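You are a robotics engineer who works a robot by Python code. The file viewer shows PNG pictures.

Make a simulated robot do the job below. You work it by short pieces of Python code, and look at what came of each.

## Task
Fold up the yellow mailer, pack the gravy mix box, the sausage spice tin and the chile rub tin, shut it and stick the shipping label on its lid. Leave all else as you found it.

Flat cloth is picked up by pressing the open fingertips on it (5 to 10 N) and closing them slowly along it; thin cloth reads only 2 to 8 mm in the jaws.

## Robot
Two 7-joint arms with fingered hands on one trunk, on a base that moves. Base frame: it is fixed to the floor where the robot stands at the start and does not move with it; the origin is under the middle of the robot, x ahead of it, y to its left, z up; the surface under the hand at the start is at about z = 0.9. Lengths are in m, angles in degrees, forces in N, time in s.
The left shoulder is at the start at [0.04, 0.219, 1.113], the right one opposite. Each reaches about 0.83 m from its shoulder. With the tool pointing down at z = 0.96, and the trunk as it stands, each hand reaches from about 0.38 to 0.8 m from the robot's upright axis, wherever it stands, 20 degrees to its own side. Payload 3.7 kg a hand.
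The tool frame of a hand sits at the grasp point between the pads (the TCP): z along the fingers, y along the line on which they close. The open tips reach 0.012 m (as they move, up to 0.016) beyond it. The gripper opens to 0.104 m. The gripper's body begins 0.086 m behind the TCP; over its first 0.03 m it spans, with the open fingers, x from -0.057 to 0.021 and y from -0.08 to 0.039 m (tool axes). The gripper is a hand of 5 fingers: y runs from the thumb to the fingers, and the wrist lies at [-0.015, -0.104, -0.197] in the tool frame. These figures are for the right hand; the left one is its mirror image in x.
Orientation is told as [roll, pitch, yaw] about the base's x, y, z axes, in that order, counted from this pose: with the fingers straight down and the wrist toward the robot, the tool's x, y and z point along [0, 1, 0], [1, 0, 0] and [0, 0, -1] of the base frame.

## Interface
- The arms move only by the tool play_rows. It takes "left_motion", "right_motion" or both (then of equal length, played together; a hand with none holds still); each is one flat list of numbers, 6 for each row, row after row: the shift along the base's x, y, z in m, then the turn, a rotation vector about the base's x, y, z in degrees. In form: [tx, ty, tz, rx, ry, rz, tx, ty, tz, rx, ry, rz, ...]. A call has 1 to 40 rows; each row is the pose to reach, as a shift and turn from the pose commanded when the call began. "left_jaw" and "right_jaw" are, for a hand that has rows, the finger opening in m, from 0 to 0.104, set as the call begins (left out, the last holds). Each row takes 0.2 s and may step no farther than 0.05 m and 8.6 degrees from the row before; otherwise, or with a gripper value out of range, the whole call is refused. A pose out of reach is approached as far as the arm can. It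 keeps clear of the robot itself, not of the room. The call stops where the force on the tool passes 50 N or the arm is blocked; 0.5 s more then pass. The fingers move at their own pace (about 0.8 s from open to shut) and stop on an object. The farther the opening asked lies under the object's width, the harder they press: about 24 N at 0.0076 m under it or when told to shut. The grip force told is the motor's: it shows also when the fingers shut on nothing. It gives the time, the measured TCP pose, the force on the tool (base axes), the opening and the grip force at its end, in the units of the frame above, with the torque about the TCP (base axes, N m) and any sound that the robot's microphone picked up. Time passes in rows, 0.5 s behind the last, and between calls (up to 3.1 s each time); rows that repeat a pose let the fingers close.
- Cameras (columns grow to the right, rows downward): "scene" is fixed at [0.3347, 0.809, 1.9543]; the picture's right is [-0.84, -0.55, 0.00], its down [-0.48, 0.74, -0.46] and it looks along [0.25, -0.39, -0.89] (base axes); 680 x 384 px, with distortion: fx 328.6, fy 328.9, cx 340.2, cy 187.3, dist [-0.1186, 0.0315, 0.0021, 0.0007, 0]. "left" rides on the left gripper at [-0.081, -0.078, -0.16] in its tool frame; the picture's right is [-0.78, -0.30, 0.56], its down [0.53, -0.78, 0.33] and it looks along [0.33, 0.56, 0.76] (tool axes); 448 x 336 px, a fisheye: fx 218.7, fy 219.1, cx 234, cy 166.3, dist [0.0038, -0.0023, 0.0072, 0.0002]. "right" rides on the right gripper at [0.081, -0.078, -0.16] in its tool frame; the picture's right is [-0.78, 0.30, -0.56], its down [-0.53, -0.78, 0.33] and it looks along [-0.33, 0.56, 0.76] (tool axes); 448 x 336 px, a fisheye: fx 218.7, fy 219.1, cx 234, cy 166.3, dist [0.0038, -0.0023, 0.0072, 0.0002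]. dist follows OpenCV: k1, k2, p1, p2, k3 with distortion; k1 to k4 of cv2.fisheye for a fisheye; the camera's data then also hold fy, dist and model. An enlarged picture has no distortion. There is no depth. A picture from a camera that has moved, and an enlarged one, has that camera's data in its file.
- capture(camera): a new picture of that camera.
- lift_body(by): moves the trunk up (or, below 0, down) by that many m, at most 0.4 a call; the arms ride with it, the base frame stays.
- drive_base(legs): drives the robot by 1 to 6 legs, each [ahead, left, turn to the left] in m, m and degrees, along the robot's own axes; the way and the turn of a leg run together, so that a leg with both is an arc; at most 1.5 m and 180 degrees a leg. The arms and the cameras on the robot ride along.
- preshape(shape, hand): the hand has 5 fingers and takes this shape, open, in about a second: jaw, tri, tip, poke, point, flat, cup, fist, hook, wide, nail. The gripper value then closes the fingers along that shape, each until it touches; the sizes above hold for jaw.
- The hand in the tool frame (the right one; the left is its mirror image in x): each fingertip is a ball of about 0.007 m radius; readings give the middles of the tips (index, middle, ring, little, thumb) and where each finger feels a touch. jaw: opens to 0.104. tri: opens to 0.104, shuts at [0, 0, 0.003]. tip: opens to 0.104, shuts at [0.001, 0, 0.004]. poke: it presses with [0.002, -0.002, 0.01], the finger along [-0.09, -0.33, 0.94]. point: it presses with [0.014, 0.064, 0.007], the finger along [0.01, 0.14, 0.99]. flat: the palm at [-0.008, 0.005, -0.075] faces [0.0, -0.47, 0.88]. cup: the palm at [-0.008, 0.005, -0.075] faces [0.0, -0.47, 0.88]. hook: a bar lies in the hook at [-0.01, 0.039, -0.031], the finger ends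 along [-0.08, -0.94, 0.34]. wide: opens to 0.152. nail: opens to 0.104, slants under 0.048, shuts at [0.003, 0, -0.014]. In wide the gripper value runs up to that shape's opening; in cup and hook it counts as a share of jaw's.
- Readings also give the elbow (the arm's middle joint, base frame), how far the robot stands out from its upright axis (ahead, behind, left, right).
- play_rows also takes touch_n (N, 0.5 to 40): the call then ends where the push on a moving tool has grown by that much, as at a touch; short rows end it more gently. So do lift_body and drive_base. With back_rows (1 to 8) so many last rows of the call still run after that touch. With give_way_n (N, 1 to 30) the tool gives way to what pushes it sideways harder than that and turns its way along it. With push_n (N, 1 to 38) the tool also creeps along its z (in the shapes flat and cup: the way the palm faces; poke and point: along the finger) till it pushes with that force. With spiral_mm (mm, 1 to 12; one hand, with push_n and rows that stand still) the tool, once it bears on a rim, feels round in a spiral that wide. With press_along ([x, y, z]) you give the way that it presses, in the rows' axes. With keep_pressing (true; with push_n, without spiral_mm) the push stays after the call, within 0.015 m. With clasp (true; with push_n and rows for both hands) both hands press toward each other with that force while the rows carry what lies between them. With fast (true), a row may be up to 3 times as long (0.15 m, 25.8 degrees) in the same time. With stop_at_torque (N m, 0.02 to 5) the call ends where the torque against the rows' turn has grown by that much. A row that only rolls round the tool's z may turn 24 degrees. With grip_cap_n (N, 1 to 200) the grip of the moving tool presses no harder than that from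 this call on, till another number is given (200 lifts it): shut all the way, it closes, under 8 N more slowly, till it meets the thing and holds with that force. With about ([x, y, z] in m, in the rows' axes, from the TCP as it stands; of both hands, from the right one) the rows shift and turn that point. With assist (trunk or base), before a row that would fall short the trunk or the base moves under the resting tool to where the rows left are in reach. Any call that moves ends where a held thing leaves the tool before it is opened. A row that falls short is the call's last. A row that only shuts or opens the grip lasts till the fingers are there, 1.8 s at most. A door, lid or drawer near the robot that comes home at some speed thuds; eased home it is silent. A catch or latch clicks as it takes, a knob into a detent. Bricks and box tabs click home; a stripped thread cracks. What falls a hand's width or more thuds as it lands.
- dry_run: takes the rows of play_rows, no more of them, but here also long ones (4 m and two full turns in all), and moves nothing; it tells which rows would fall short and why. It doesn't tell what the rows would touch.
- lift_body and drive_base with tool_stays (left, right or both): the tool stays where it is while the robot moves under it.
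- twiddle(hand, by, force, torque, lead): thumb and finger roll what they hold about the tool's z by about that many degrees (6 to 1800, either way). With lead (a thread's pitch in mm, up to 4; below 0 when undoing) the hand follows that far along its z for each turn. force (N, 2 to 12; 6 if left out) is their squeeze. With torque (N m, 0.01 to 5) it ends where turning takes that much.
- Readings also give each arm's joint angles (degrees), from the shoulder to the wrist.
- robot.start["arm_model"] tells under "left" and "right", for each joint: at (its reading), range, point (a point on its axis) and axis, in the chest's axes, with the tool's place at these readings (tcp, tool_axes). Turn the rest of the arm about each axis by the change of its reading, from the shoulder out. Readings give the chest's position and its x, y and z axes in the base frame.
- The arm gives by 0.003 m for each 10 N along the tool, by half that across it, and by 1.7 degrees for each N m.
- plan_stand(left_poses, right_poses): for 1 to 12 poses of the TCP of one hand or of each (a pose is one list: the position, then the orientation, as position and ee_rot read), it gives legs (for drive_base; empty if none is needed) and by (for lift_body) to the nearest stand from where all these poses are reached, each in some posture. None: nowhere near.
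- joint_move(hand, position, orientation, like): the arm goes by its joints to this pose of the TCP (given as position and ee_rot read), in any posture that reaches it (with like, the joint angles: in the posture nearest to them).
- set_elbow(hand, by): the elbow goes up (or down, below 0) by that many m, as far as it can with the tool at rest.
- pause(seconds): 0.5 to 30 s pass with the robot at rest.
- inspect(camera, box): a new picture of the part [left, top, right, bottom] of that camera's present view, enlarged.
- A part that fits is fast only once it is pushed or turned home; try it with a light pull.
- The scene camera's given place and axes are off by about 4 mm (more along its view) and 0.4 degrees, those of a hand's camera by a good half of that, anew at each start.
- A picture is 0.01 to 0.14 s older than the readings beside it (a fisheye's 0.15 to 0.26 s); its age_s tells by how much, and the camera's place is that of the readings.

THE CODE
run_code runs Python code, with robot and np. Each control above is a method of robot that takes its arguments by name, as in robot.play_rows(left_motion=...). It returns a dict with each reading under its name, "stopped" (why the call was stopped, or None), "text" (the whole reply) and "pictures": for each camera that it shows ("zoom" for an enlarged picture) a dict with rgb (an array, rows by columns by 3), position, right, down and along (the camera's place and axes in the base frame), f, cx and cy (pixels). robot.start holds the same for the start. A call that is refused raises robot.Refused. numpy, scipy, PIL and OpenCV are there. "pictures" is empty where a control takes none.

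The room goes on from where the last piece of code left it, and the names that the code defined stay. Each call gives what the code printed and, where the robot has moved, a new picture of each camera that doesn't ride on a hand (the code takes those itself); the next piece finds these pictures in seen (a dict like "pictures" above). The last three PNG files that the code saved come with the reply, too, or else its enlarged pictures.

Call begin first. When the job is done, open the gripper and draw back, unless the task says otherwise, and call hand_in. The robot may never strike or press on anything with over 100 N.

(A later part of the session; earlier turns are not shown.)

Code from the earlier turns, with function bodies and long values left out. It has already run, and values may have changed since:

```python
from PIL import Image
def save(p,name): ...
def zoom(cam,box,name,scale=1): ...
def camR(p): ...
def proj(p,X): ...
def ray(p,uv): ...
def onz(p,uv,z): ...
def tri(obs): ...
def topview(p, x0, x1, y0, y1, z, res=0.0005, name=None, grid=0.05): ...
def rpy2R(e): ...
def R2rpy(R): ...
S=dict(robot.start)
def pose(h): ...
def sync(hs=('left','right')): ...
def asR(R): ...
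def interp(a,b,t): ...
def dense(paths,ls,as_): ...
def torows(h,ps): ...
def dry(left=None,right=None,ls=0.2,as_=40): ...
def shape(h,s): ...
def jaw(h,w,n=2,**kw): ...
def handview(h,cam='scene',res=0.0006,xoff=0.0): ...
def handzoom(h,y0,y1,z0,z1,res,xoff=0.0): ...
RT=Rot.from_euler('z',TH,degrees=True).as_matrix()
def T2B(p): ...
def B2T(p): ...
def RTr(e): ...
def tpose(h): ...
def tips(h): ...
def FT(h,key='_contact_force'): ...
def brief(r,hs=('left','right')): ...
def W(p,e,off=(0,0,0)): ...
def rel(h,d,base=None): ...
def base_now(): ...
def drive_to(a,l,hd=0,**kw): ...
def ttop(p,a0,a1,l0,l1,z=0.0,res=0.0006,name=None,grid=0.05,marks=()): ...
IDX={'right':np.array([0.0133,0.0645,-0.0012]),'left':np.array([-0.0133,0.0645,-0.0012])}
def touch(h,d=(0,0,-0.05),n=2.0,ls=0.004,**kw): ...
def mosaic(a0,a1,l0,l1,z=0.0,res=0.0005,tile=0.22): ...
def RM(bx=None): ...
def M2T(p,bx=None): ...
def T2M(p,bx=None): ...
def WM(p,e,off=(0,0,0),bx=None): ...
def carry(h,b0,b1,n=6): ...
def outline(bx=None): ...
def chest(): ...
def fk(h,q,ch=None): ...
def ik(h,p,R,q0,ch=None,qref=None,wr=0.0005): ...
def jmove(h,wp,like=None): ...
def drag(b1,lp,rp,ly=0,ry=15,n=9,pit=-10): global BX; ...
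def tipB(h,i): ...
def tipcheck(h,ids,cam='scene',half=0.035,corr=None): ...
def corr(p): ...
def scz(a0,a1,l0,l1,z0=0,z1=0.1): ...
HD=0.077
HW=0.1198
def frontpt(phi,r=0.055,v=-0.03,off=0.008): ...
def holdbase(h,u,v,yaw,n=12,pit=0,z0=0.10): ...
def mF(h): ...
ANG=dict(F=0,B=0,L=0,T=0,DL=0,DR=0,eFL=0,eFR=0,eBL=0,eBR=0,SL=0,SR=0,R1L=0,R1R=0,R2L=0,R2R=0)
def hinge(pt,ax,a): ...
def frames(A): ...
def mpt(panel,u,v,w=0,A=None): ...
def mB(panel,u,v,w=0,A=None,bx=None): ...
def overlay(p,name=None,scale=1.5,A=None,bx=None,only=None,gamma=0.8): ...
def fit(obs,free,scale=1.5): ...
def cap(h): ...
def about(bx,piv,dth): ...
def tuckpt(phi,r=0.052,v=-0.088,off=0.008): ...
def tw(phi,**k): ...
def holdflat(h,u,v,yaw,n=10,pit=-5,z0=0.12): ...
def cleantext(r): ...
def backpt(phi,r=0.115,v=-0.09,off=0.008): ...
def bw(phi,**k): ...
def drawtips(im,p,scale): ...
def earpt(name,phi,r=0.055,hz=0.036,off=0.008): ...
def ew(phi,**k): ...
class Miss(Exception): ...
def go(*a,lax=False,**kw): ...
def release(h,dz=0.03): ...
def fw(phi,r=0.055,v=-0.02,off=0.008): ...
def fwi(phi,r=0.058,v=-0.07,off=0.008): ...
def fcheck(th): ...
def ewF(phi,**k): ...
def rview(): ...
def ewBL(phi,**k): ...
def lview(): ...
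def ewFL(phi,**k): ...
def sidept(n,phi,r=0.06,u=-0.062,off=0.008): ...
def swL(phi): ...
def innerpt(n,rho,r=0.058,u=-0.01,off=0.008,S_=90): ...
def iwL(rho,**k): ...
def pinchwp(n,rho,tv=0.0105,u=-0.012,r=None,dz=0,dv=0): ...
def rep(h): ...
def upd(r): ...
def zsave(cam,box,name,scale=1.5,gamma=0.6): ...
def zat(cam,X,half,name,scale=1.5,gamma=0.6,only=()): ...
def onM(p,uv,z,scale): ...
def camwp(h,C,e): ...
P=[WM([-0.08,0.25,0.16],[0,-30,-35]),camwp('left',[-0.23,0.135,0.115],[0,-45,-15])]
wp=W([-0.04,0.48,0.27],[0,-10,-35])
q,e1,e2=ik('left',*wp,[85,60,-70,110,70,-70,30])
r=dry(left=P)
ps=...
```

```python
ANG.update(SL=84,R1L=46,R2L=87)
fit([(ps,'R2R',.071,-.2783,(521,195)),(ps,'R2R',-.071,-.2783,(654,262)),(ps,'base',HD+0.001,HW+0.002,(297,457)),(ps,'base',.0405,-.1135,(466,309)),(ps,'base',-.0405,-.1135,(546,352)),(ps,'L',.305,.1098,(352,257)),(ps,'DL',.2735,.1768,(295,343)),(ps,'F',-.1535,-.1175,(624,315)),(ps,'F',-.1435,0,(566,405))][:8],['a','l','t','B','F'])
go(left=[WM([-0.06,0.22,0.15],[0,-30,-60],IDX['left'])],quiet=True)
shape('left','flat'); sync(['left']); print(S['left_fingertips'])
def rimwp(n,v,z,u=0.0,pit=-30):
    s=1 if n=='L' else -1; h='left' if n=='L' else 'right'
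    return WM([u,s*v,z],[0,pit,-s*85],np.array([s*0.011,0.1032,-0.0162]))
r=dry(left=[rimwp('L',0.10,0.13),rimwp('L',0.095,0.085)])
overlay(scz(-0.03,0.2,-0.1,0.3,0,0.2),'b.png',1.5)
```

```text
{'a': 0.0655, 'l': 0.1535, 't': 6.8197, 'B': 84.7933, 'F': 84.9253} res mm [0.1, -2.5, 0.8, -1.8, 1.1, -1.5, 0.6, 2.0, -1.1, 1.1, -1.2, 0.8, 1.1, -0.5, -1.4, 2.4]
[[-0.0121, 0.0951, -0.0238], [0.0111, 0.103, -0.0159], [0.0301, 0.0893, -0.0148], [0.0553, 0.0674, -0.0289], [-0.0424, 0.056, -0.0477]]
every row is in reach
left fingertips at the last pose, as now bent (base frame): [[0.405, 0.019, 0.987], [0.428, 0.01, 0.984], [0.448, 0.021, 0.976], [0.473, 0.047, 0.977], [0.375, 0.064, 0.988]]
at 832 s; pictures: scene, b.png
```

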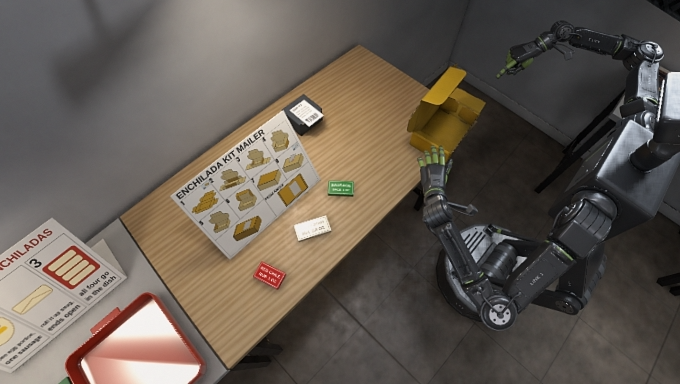

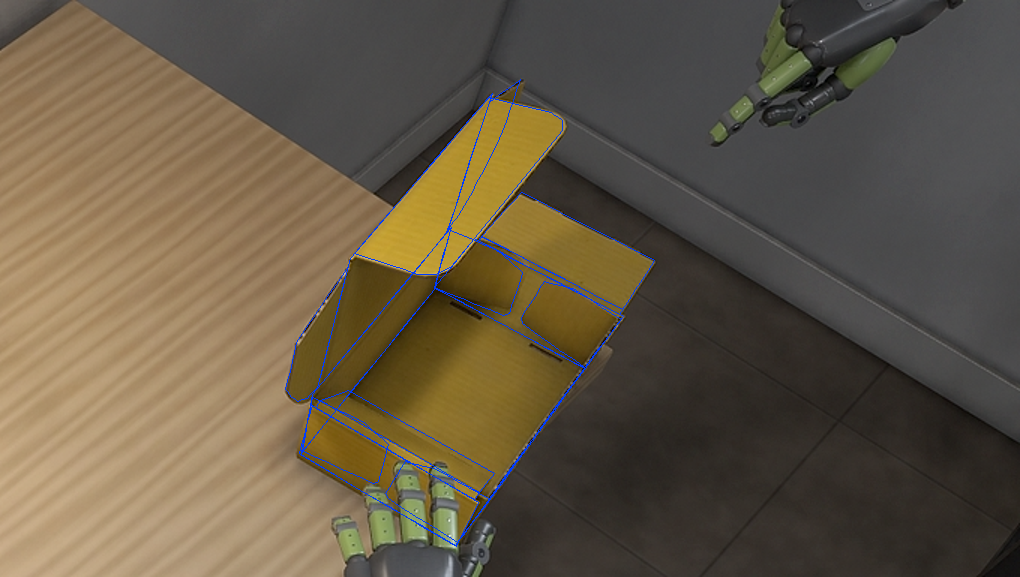

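```python
go(left=[rimwp('L',0.105,0.13),rimwp('L',0.102,0.105)],right=[WM([-0.02,-0.12,0.17],[0,-15,70],IDX['right']),WM([-0.01,-0.02,0.11],[0,-20,80],IDX['right'])],quiet=True)
r=go(left=[rel('left',(0,0,-0.025))],ls=0.002,touch_n=2.5); rep('left')
pz=zat('right',T2B(M2T([0,0.11,0.05])),75,'a.png',1.5,gamma=0.55)
pz=zat('left',T2B(M2T([-0.05,0.125,0.075])),60,'b.png',1.5,gamma=0.55)
```

```text
left_touch: [[-0.012, 0.0793, -0.0349], -, [0.0323, 0.0826, -0.0331], -, -]
left p [0.0249, 0.3314, 0.0148] r [-0.3, -30.1, -77.6] F [1.6, -0.2, 3.1] idx [0.0281, 0.2601, 0.0859] w 0.0959 g 0.1
0.0959 0.1 [0.05, -0.08, -0.18] [[0.11, 0.086], [0.102, 0.085], [0.113, 0.085], [0.152, 0.085]] [0, 2]
at 838 s; pictures: scene, a.png, b.png
```

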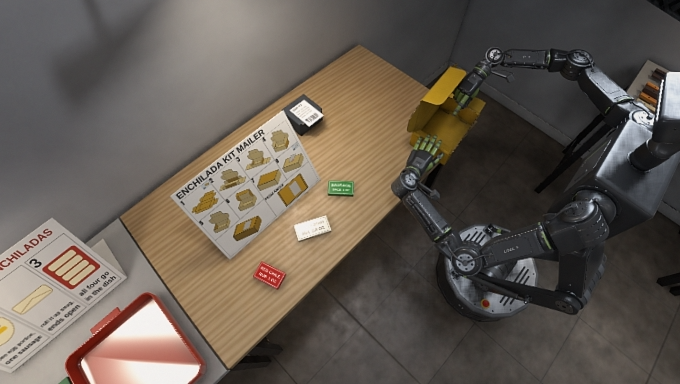

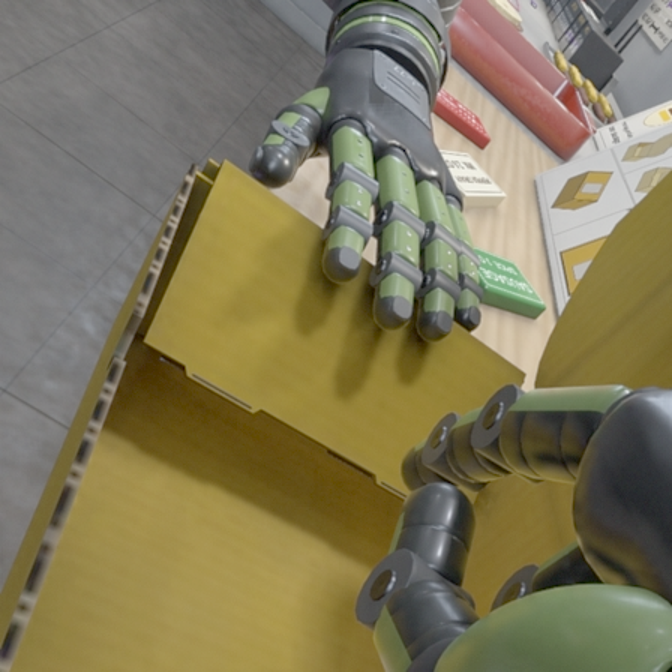

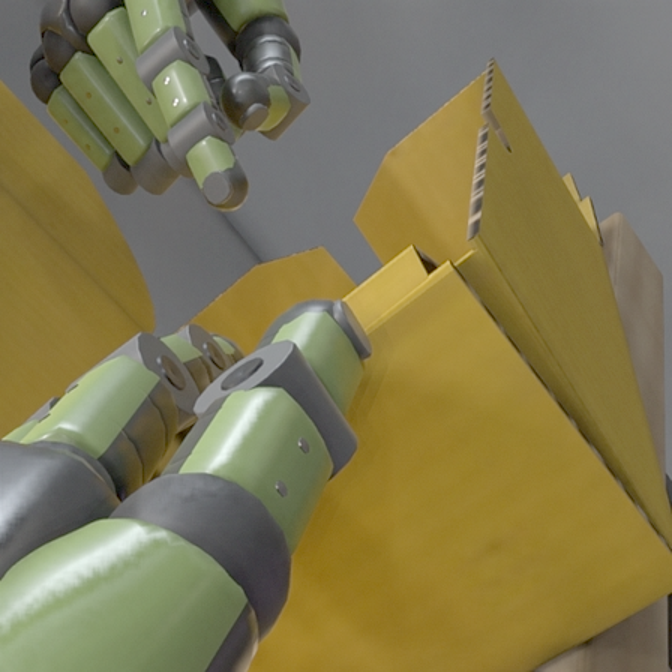

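```python
def relM(h,d): return rel(h,RM()@np.array(d,float))
for i in range(3):
    go(left=[relM('left',(0,-0.004,-0.0012))],ls=0.002,hold=4,quiet=True); rep('left'); print(S.get('left_touch'))
pz=zat('right',T2B(M2T([0,0.11,0.05])),75,'a.png',1.5,gamma=0.55)
pz=zat('left',T2B(M2T([-0.05,0.125,0.075])),60,'b.png',1.5,gamma=0.55)
```

```text
0.0959 0.1 [-0.21, 0.71, 4.25] [[0.107, 0.084], [0.098, 0.086], [0.109, 0.086], [0.149, 0.085]] [0, 2]
[[-0.0128, 0.0783, -0.0356], None, [0.0329, 0.0822, -0.0324], None, None]
0.0001 0.1 [-0.3, -0.09, 9.46] [[0.102, 0.087], [0.094, 0.089], [0.105, 0.088], [0.144, 0.088]] [0, 2]
[[-0.0109, 0.0739, -0.0329], None, [0.0322, 0.0783, -0.0309], None, None]
0.0958 0.1 [0.37, 2.05, 5.53] [[0.097, 0.085], [0.089, 0.085], [0.1, 0.085], [0.139, 0.084]] [0, 2, 3]
[[-0.0108, 0.0758, -0.0378], None, [0.0319, 0.0789, -0.0354], [0.0546, 0.0768, -0.0332], None]
at 844 s; pictures: scene, a.png, b.png
```

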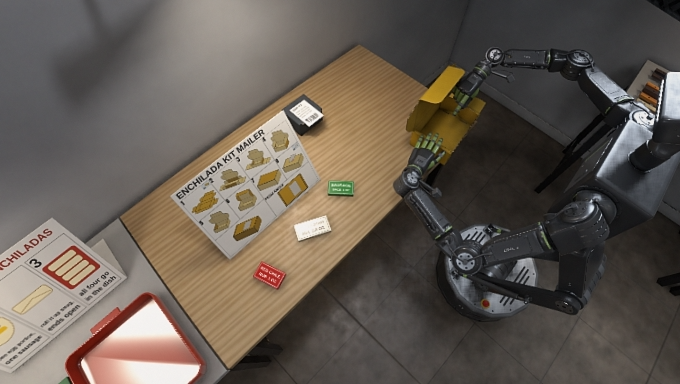

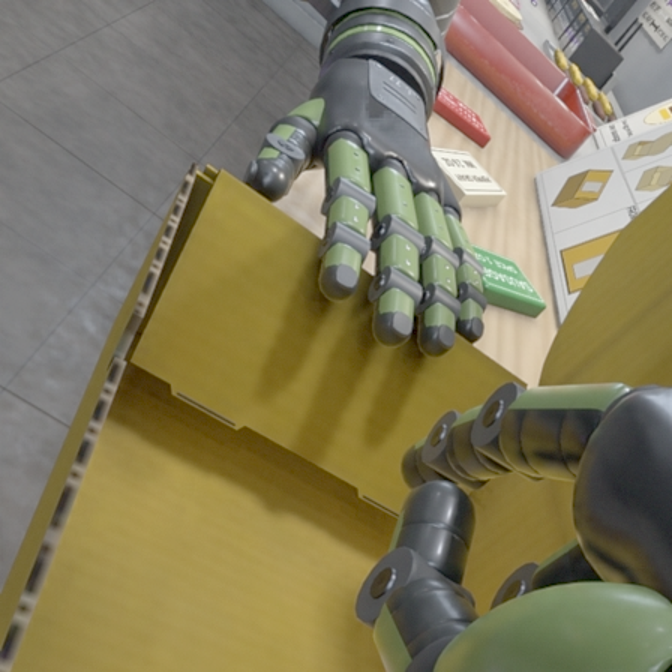

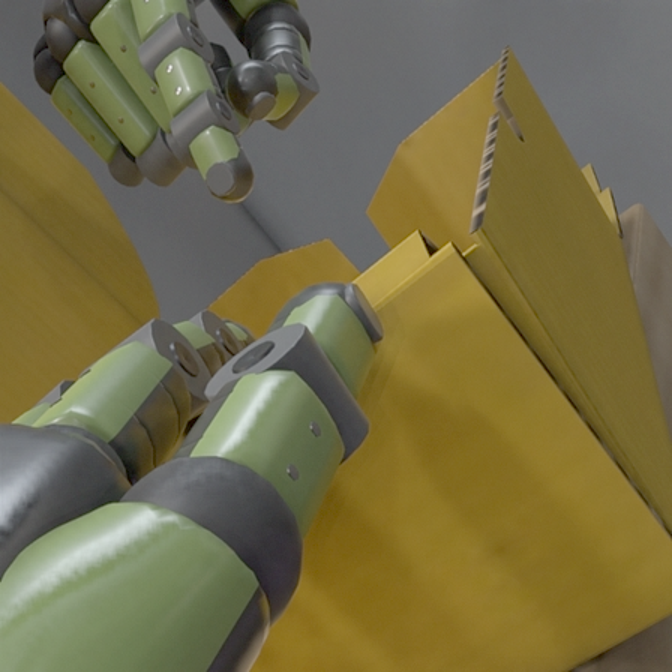

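```python
ANG.update(SL=88,R1L=55,R2L=85)
ps=scz(-0.03,0.2,-0.02,0.3,0,0.2); overlay(ps,'b.png',1.5)
overlay(cap('left'),'a.png',2)
overlay(cap('right'),'c.png',2)
```

```text
at 844 s; pictures: b.png, a.png, c.png
```

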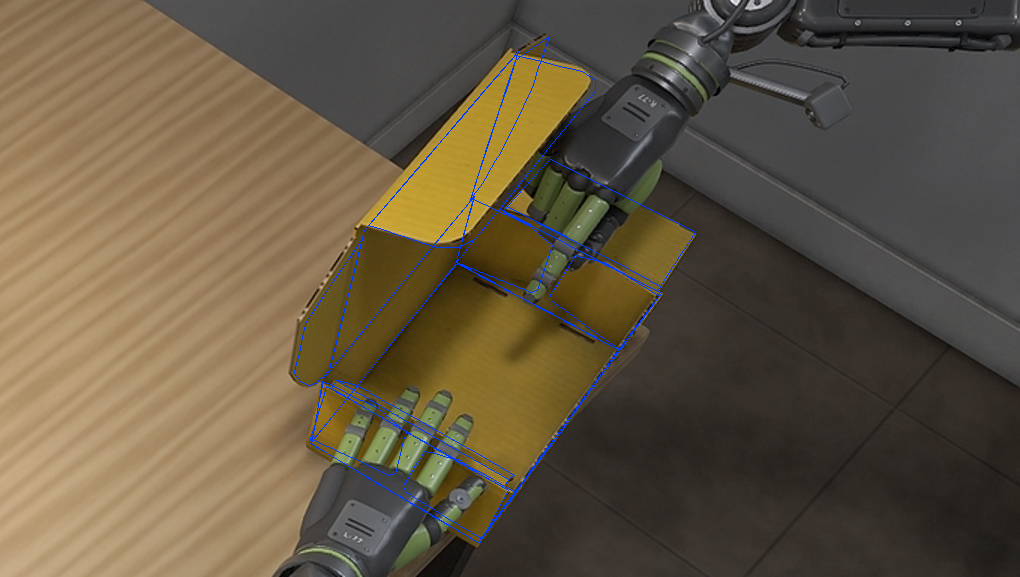

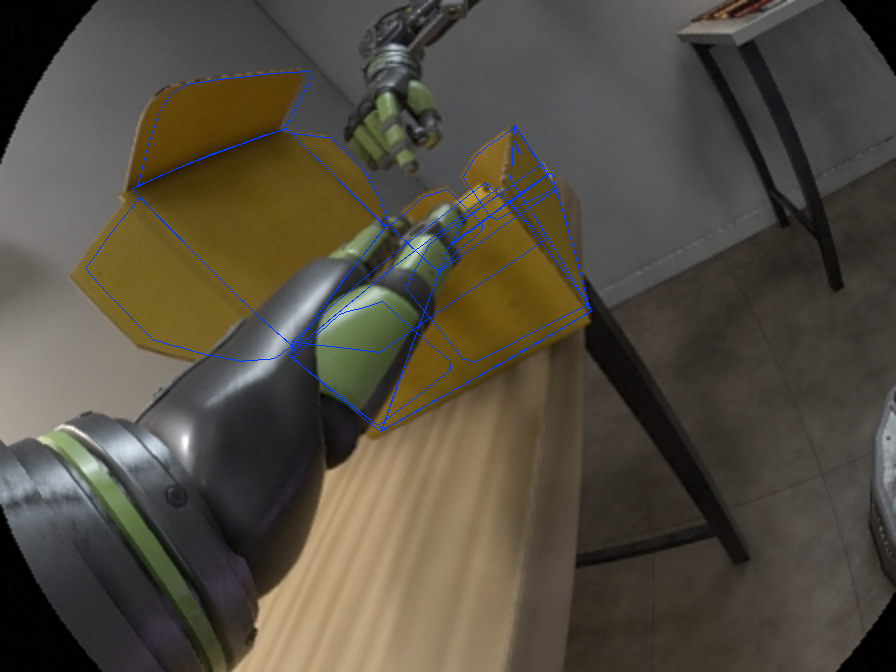

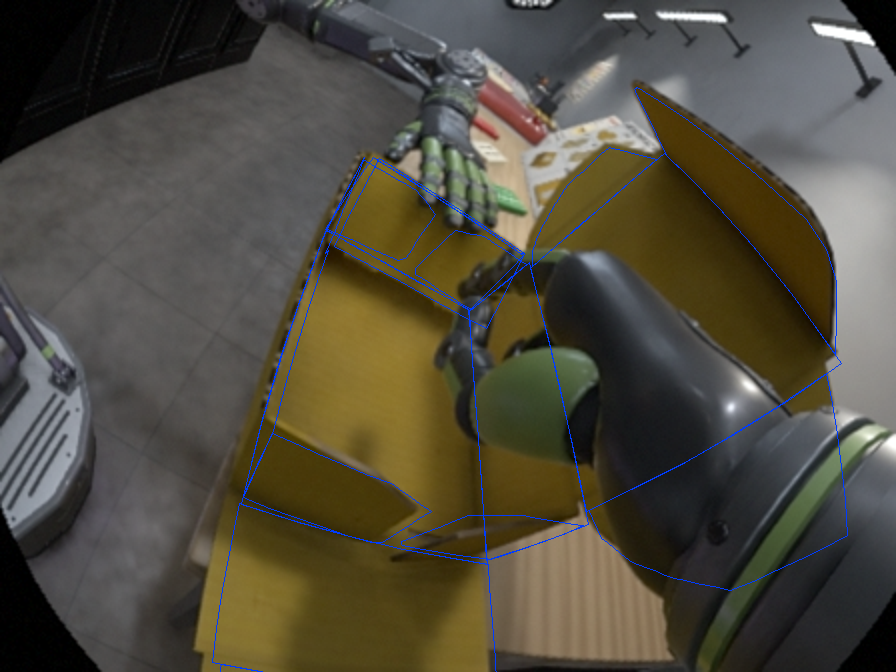

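```python
ANG.update(B=84,F=84.5,eBR=72)
go(right=[WM([-0.08,-0.04,0.14],[0,-20,55],IDX['right']),WM([-0.125,-0.03,0.10],[0,-30,40],IDX['right']),fw(70,off=0.015,v=-0.01)],quiet=True)
for a in (78,82,85):
    go(right=[fw(a,v=-0.01)],ls=0.002,hold=4,quiet=True); print(a,mF('right'),S.get('right_touch'))
def fcheck(th):
    ps=scz(-0.03,0.06,-0.0,0.3,0,0.08); return np.array(overlay(ps,None,1.2,A=dict(ANG,F=th),only=['F','eFR','base']))
Image.fromarray(fcheck(90)).save('a.png')
pz=zat('left',T2B(M2T([-0.05,0.125,0.075])),60,'b.png',1.2,gamma=0.55)
```

```text
78 [-0.02, 0.11, -0.18] None
82 [-0.03, -0.22, -0.07] None
85 [-0.64, -0.15, -0.05] None
at 853 s; pictures: scene, a.png, b.png
```

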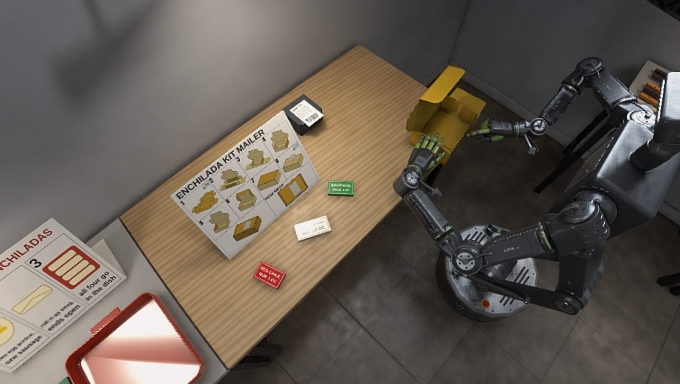

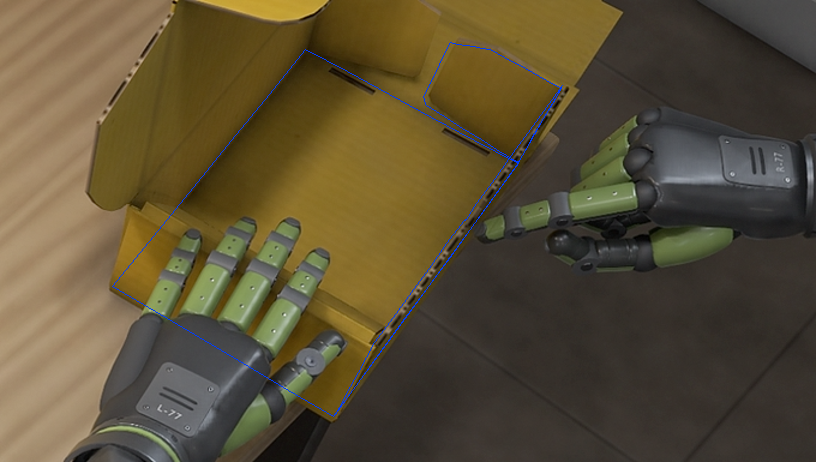

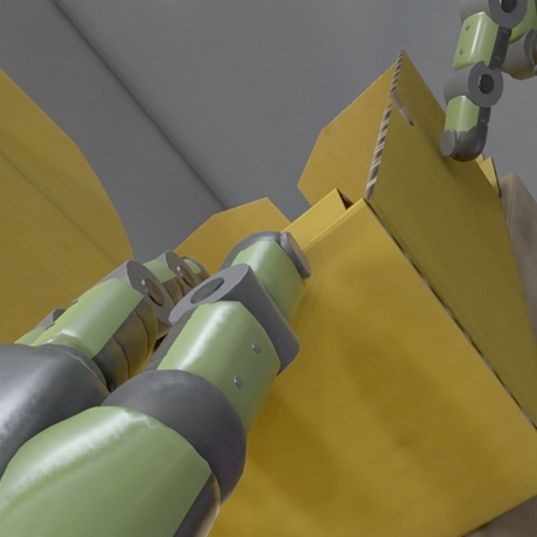

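```python
go(right=[fw(87,v=-0.01)],ls=0.002,hold=10,quiet=True); print(mF('right'))
go(right=[fw(70,off=0.015,v=-0.01),WM([-0.125,-0.02,0.11],[0,-30,45],IDX['right']),WM([-0.06,-0.01,0.13],[0,-20,65],IDX['right']),WM([-0.02,0.02,0.09],[0,-20,80],IDX['right'])],ls=0.015,quiet=True)
ANG['F']=88.5
for i in range(4):
    r=go(left=[relM('left',(0,-0.0005,-0.003))],ls=0.001,hold=5,quiet=True); rep('left'); print(cleantext(r)[-30:])
    if mF('left')[2]>20: break
pz=zat('right',T2B(M2T([0,0.11,0.05])),75,'a.png',1.5,gamma=0.55)
pz=zat('left',T2B(M2T([-0.06,0.125,0.075])),35,'b.png',1.5,gamma=0.55)
```

```text
[-0.89, -0.2, 0.02]
0.0962 0.1 [-1.34, 1.77, 10.31] [[0.097, 0.084], [0.09, 0.086], [0.101, 0.085], [0.14, 0.084]] [0, 2, 3]
 [0.0553, 0.0764, -0.0315], -]
0.0 0.0 [-0.59, 0.86, 12.21] [[0.098, 0.084], [0.09, 0.085], [0.101, 0.082], [0.141, 0.083]] [0, 2, 3]
, [0.0537, 0.0766, -0.033], -]
OFF left 0.0096 2.2
    left_touch: [[-0.0118, 0.0781, -0.0373], -, [0.0317, 0.0808, -0.034], [0.0537, 0.0764, -0.0329], -]
Traceback (most recent call last):
  File "code96", line 6, in <module>
    r=go(left=[relM('left',(0,-0.0005,-0.003))],ls=0.001,hold=5,quiet=True); rep('left'); print(cleantext(r)[-30:])
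  File "code53", line 7, in go
    if not lax and (r['bad'] or (r['stopped'] and 'touch_n' not in kw)): raise Miss('fell short or stopped')
                                                                         ^^^^^^^^^^^^^^^^^^^^^^^^^^^^^^^^^^^
Miss: fell short or stopped
at 867 s; pictures: scene
```

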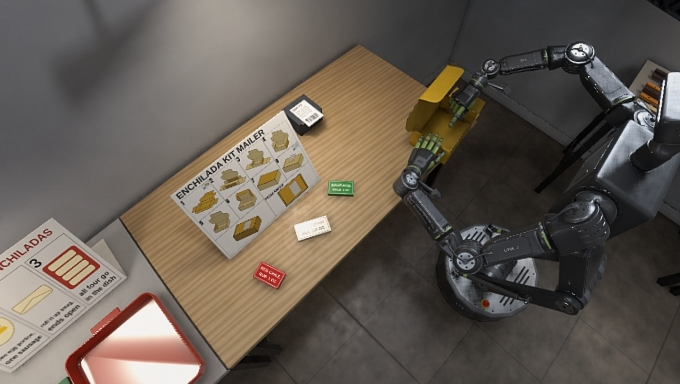

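```python
def nudge(h,d,n=3,hold=4,**kw):
    "plain relative step in box axes from the commanded pose"
    D=RT@RM()@np.array(d,float); rows=[]
    for i in range(n+hold): rows+=[*map(float,D*min(1,(i+1)/n)),0,0,0]
    r=upd(robot.play_rows(**{h+'_motion':rows},**kw)); sync([h])
    snd=[l for l in r['text'].split('\n') if 'sound' in l or 'click' in l or 'heard' in l]
    if snd or r['stopped']: print(snd,r['stopped'])
    return r
rep('left')
pz=zat('right',T2B(M2T([0,0.11,0.05])),75,'a.png',1.5,gamma=0.55)
pz=zat('left',T2B(M2T([-0.06,0.125,0.075])),35,'b.png',1.5,gamma=0.55)
```

```text
0.0 0.2 [-1.51, 1.17, 15.8] [[0.098, 0.084], [0.091, 0.085], [0.101, 0.083], [0.141, 0.082]] [0, 2, 3]
at 867 s; pictures: a.png, b.png
```

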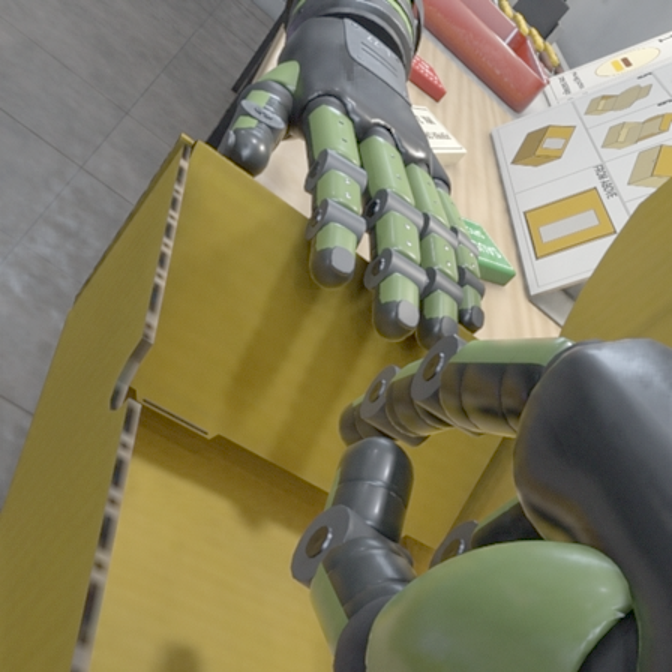

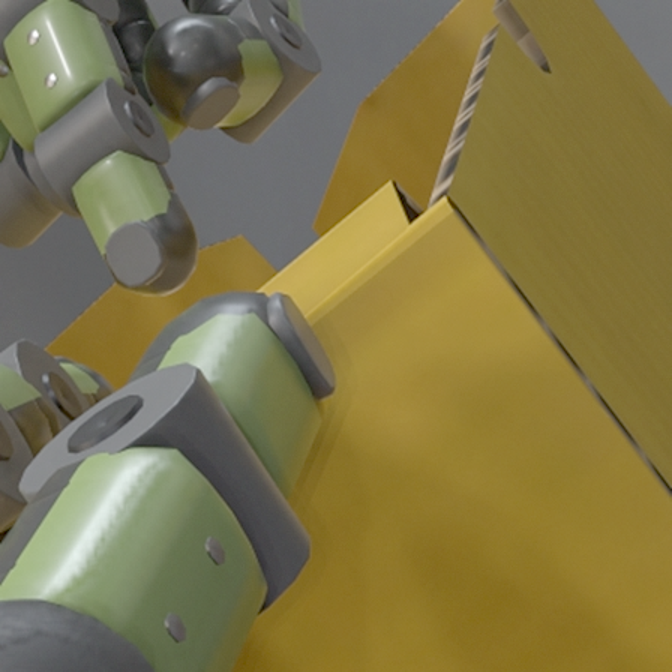

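```python
for i in range(5):
    r=nudge('left',(0,-0.0005,-0.003)); rep('left')
    if mF('left')[2]>25: break
print(tpose('left'),S.get('left_touch'))
pz=zat('right',T2B(M2T([0,0.11,0.05])),75,'a.png',1.5,gamma=0.55)
pz=zat('left',T2B(M2T([-0.06,0.125,0.075])),35,'b.png',1.5,gamma=0.55)
```

```text
0.0959 0.0 [-2.37, 0.57, 19.91] [[0.099, 0.083], [0.09, 0.086], [0.101, 0.084], [0.14, 0.082]] [0, 2, 3]
0.0959 0.0 [-1.79, 1.86, 20.26] [[0.098, 0.082], [0.089, 0.083], [0.1, 0.087], [0.141, 0.081]] [0, 1, 2, 3]
0.0959 0.1 [-1.02, 1.37, 24.31] [[0.097, 0.081], [0.088, 0.085], [0.102, 0.08], [0.14, 0.079]] [0, 1, 2, 3]
0.0 0.1 [-1.46, 2.35, 26.94] [[0.098, 0.084], [0.088, 0.085], [0.1, 0.084], [0.14, 0.079]] [0, 1, 2, 3]
(array([0.0291, 0.3154, 0.008 ]), array([  1.4, -33.8, -78.3])) [[-0.0123, 0.0777, -0.0366], [0.0112, 0.0801, -0.0352], [0.0314, 0.0812, -0.0336], [0.0546, 0.0754, -0.0329], None]
at 875 s; pictures: scene, a.png, b.png
```

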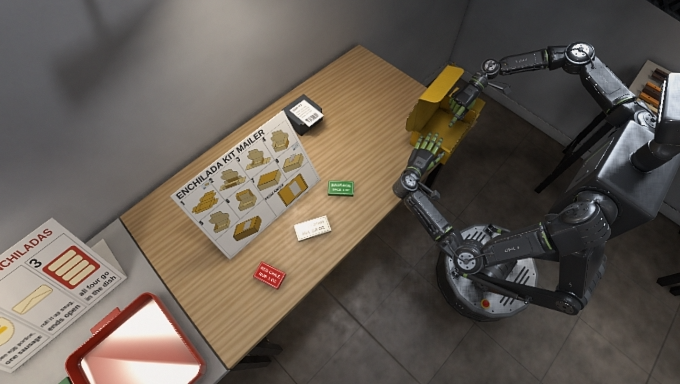

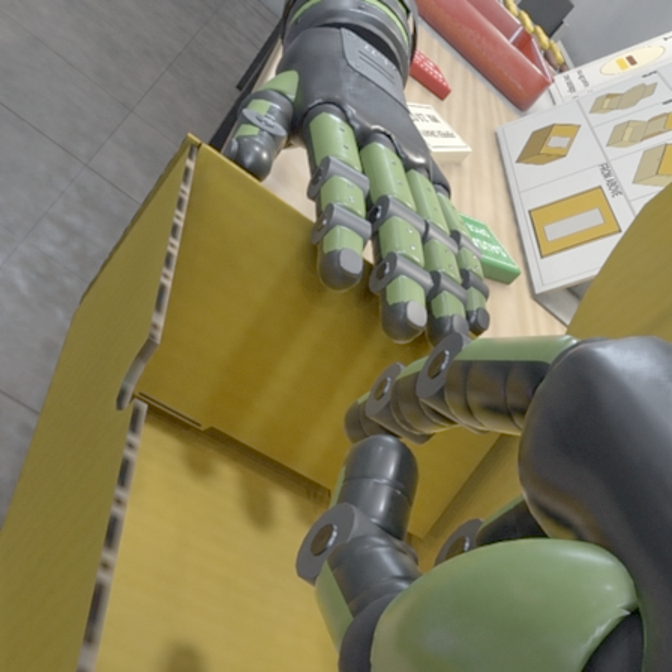

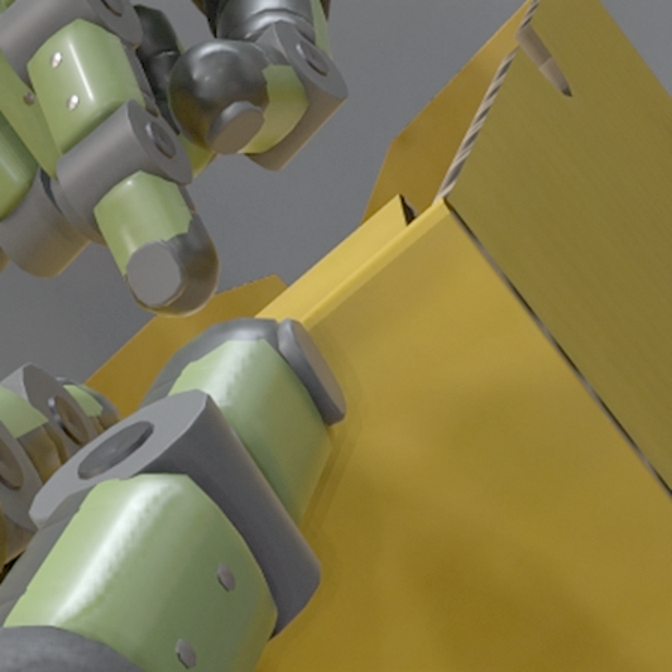

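```python
def footwp(n,v,z=0.02,u=-0.015):
    s=1 if n=='L' else -1; h='right' if n=='L' else 'left'
    return WM([u,s*v,z],[0,-18,s*85],IDX[h])
go(right=[footwp('L',0.04,0.06),footwp('L',0.065,0.024)],ls=0.008,hold=2,quiet=True); print(mF('right'))
for v in (0.08,0.088,0.095,0.101,0.106,0.110):
    r=go(right=[footwp('L',v)],ls=0.002,hold=3,quiet=True,lax=True); print(v,mF('right'),T2M(tips('right')[0]).round(4),mF('left'),[l for l in r['text'].split('\n') if 'sound' in l or 'click' in l])
    if np.linalg.norm(mF('right'))>12: break
pz=zat('right',T2B(M2T([-0.02,0.11,0.02])),50,'a.png',1.5,gamma=0.55)
pz=zat('left',T2B(M2T([-0.06,0.125,0.075])),35,'b.png',1.5,gamma=0.55)
```

```text
[-0.14, -0.12, 0.22]
0.08 [0.18, 0.02, -0.08] [-0.014   0.0797  0.0169] [-1.48, 1.51, 29.14] []
0.088 [0.04, 0.08, 0.24] [-0.013   0.0883  0.0182] [-1.84, 2.19, 27.51] []
0.095 [0.22, -0.11, 0.02] [-0.0153  0.0931  0.0174] [-0.83, 1.32, 26.44] []
0.101 [-0.2, -1.42, 0.21] [-0.0139  0.0992  0.0171] [-0.52, 1.62, 27.36] []
0.106 [-0.47, -6.79, 2.4] [-0.0127  0.0996  0.0161] [0.07, 3.85, 26.86] []
0.11 [-0.01, -8.74, 0.36] [-0.0133  0.102   0.016 ] [0.5, 5.28, 26.81] []
at 890 s; pictures: scene, a.png, b.png
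```

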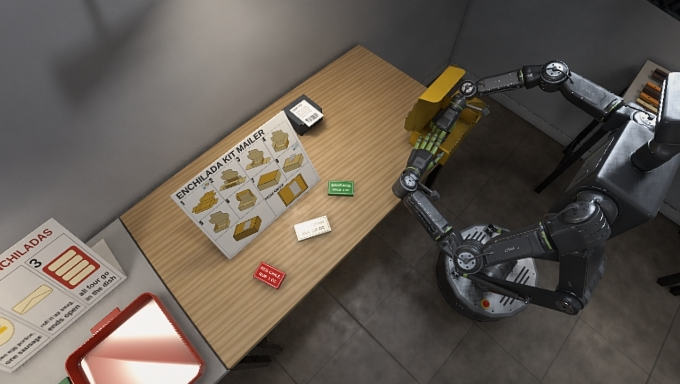

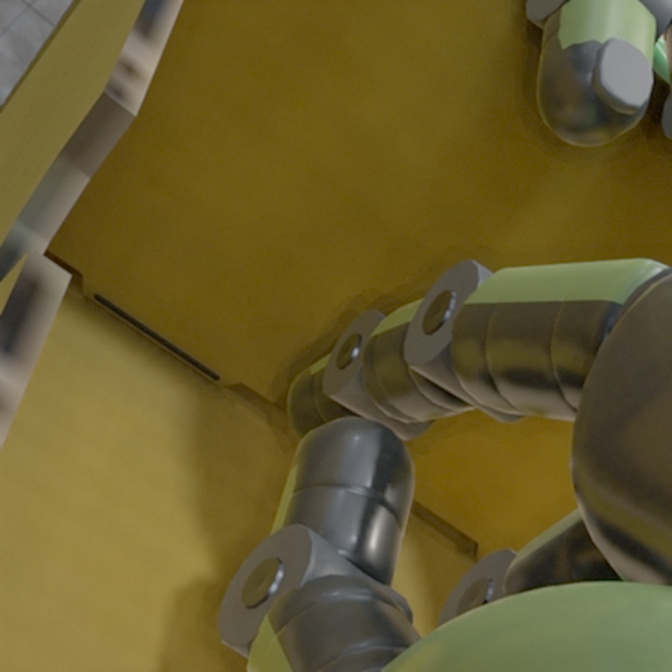

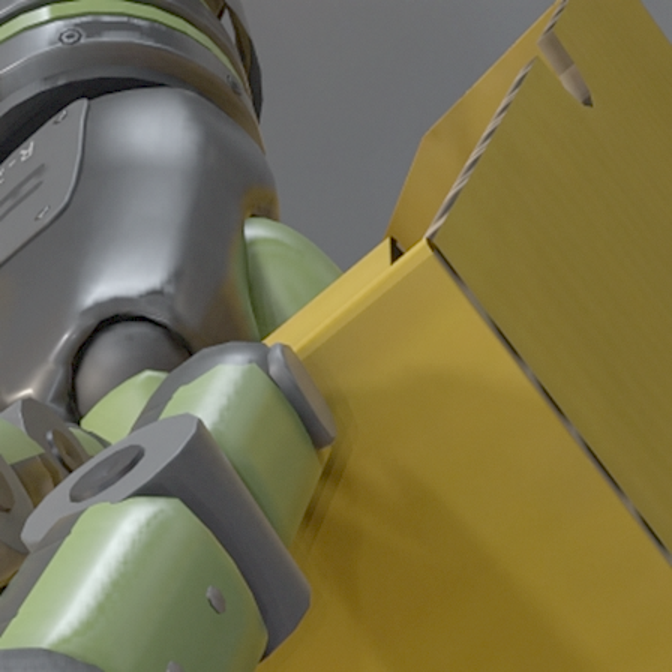

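```python
def st(): print('L',mF('left'),'R',mF('right'),T2M(tips('right')[0]).round(4),T2M(tips('left')[1]).round(4))
for i in range(3):
    r=nudge('left',(0,0,0.004)); st()
r=nudge('right',(0,0.003,0)); st()
print(cleantext(r))
pz=zat('right',T2B(M2T([-0.02,0.11,0.02])),50,'a.png',1.5,gamma=0.55)
```

```text
L [0.43, 5.84, 21.36] R [-0.13, -10.12, -0.17] [-0.0126  0.1027  0.0169] [0.0021 0.0907 0.0844]
L [-0.31, 6.4, 18.01] R [-0.48, -9.8, -0.56] [-0.0129  0.1031  0.0162] [0.0019 0.0903 0.0843]
L [0.77, 5.54, 14.79] R [-0.49, -7.88, -1.76] [-0.0126  0.1048  0.0184] [0.0024 0.0886 0.0852]
L [0.94, 5.67, 15.55] R [-0.32, -9.14, 0.88] [-0.0125  0.1072  0.0184] [0.0022 0.0889 0.0858]
left_touch: [[-0.0113, 0.0749, -0.0371], -, [0.0322, 0.0793, -0.0326], [0.0558, 0.0748, -0.0314], -] | right_touch: [[0.0101, 0.0692, 0.0056], -, -, -, -]
at 898 s; pictures: scene, a.png
```

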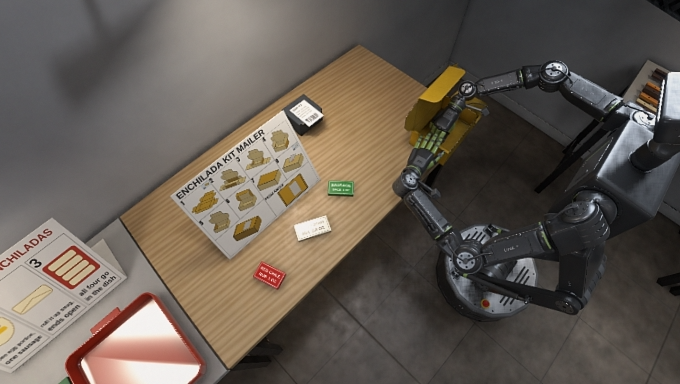

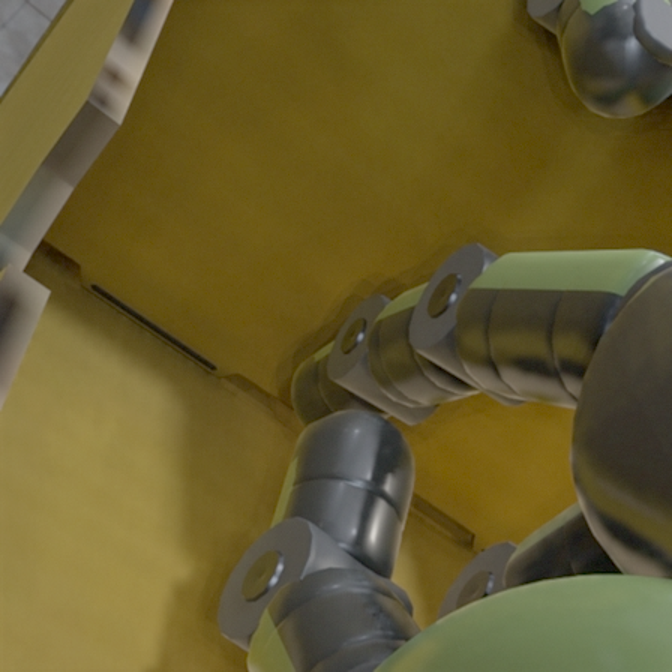

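```python
ANG.update(SL=90,R1L=88,R2L=88)
ps=scz(-0.03,0.2,0.0,0.3,0,0.1); overlay(ps,'b.png',1.5)
pz=zat('right',T2B(M2T([-0.02,0.11,0.02])),50,'a.png',1.5,gamma=0.55,only=['base','R2L','F'])
print(onM(pz,[[92,292],[214,374]],0.0025,1.5))
pz=zat('right',T2B(M2T([-0.04,-0.115,0.0])),70,'c.png',1.5,gamma=0.55,only=['base','F'])
```

```text
[[-0.0552  0.1127  0.0025]
 [-0.0317  0.1117  0.0025]]
Traceback (most recent call last):
  File "code101", line 6, in <module>
    pz=zat('right',T2B(M2T([-0.04,-0.115,0.0])),70,'c.png',1.5,gamma=0.55,only=['base','F'])
  File "code77", line 9, in zat
    p=robot.inspect(camera=cam,box=box)['pictures']['zoom']
      ~~~~~~~~~~~~~^^^^^^^^^^^^^^^^^^^^
Refused: 359 is not a number from 0 to 336
at 898 s; pictures: b.png, a.png
```

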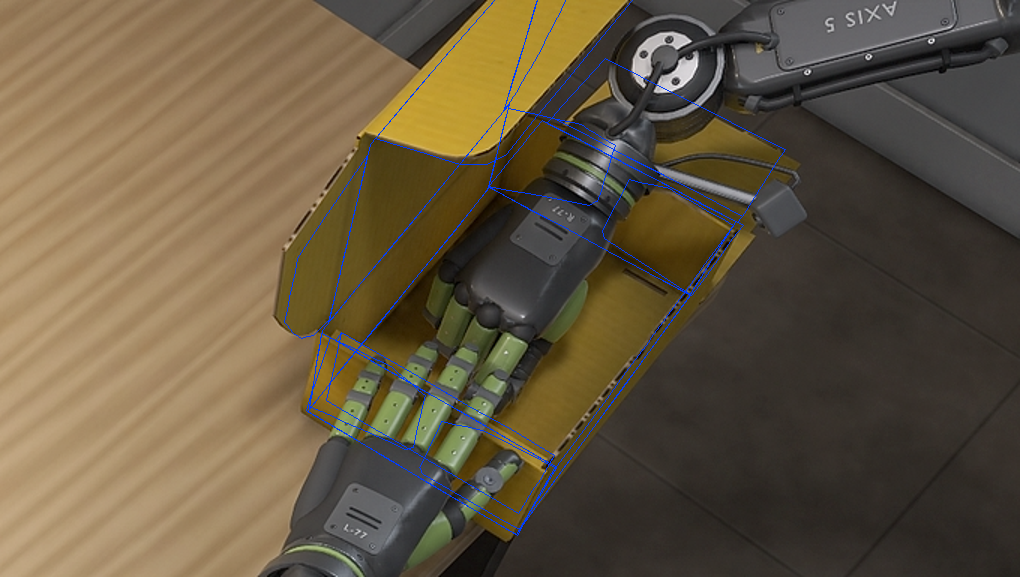

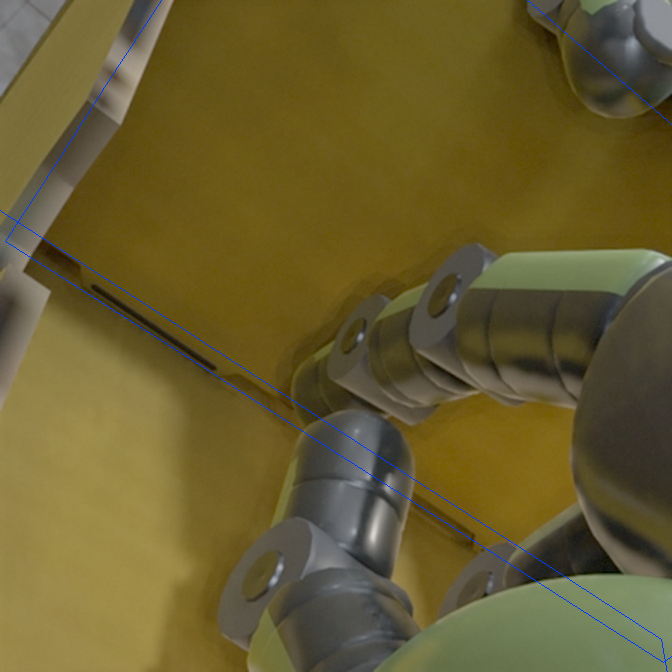

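```python
for i in range(3):
    r=nudge('left',(0,0,0.003)); st()
pz=zat('right',T2B(M2T([-0.02,0.11,0.02])),50,'a.png',1.3,gamma=0.55)
for i in range(5):
    r=nudge('left',(0,0,-0.0042)); st()
    if mF('left')[2]>26: break
pz=zat('right',T2B(M2T([-0.02,0.11,0.02])),50,'b.png',1.3,gamma=0.55)
```

```text
L [0.09, 6.11, 10.32] R [0.03, -8.22, 0.35] [-0.0124  0.1102  0.0162] [0.0006 0.0884 0.0816]
L [0.28, 4.33, 8.63] R [-0.03, -5.85, -0.14] [-0.0119  0.1109  0.0171] [0.0016 0.0899 0.0839]
L [-0.01, 4.07, 6.98] R [-0.03, -4.44, 0.49] [-0.011   0.1106  0.0163] [0.0006 0.088  0.0846]
L [-0.31, 3.69, 12.4] R [0.42, -3.3, 0.02] [-0.0112  0.111   0.0165] [-0.0004  0.0876  0.0859]
L [-0.31, 3.65, 18.07] R [0.49, -3.38, 0.4] [-0.0112  0.1104  0.0165] [0.0009 0.0889 0.0842]
L [-2.57, 2.13, 23.22] R [1.04, -2.5, -0.12] [-0.013   0.1113  0.0184] [0.0006 0.0891 0.0854]
L [-3.98, 2.94, 28.56] R [1.27, -2.36, 0.11] [-0.0148  0.1103  0.0183] [-0.0005  0.0876  0.0881]
at 911 s; pictures: scene, a.png, b.png
```

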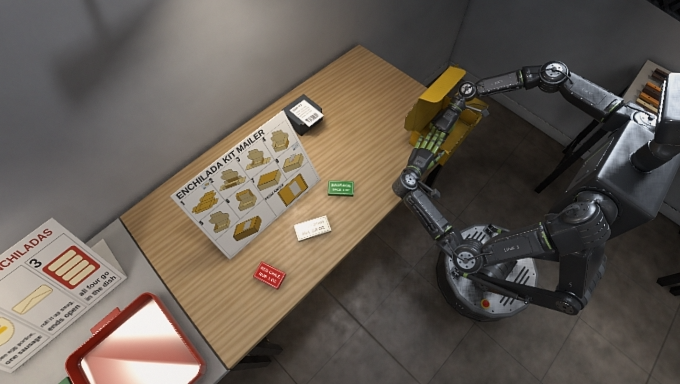

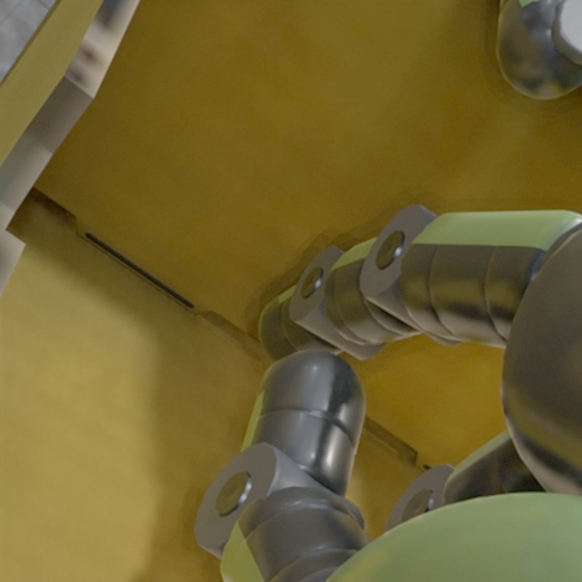

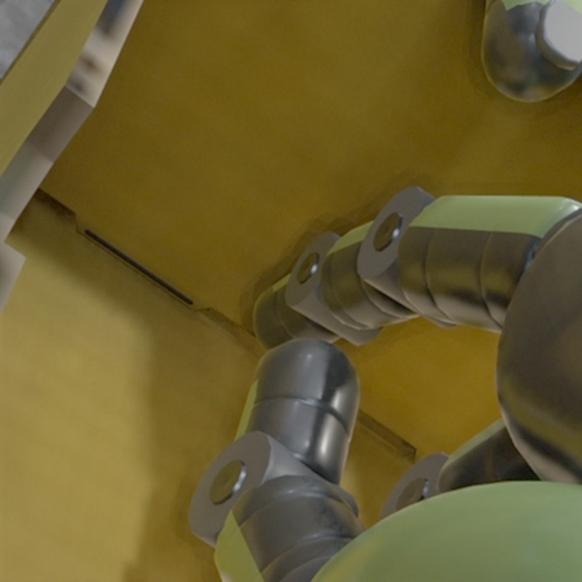

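```python
ps=scz(-0.03,0.2,0.0,0.3,0,0.1); overlay(ps,'b.png',1.5,only=['base','SL','F','R2R'])
pz=zat('left',T2B(M2T([-0.03,0.125,0.04])),90,'a.png',2,gamma=0.55,only=['SL','F'])
drawtips(Image.open('a.png'),pz,2).save('a.png')
```

```text
at 911 s; pictures: b.png, a.png
```

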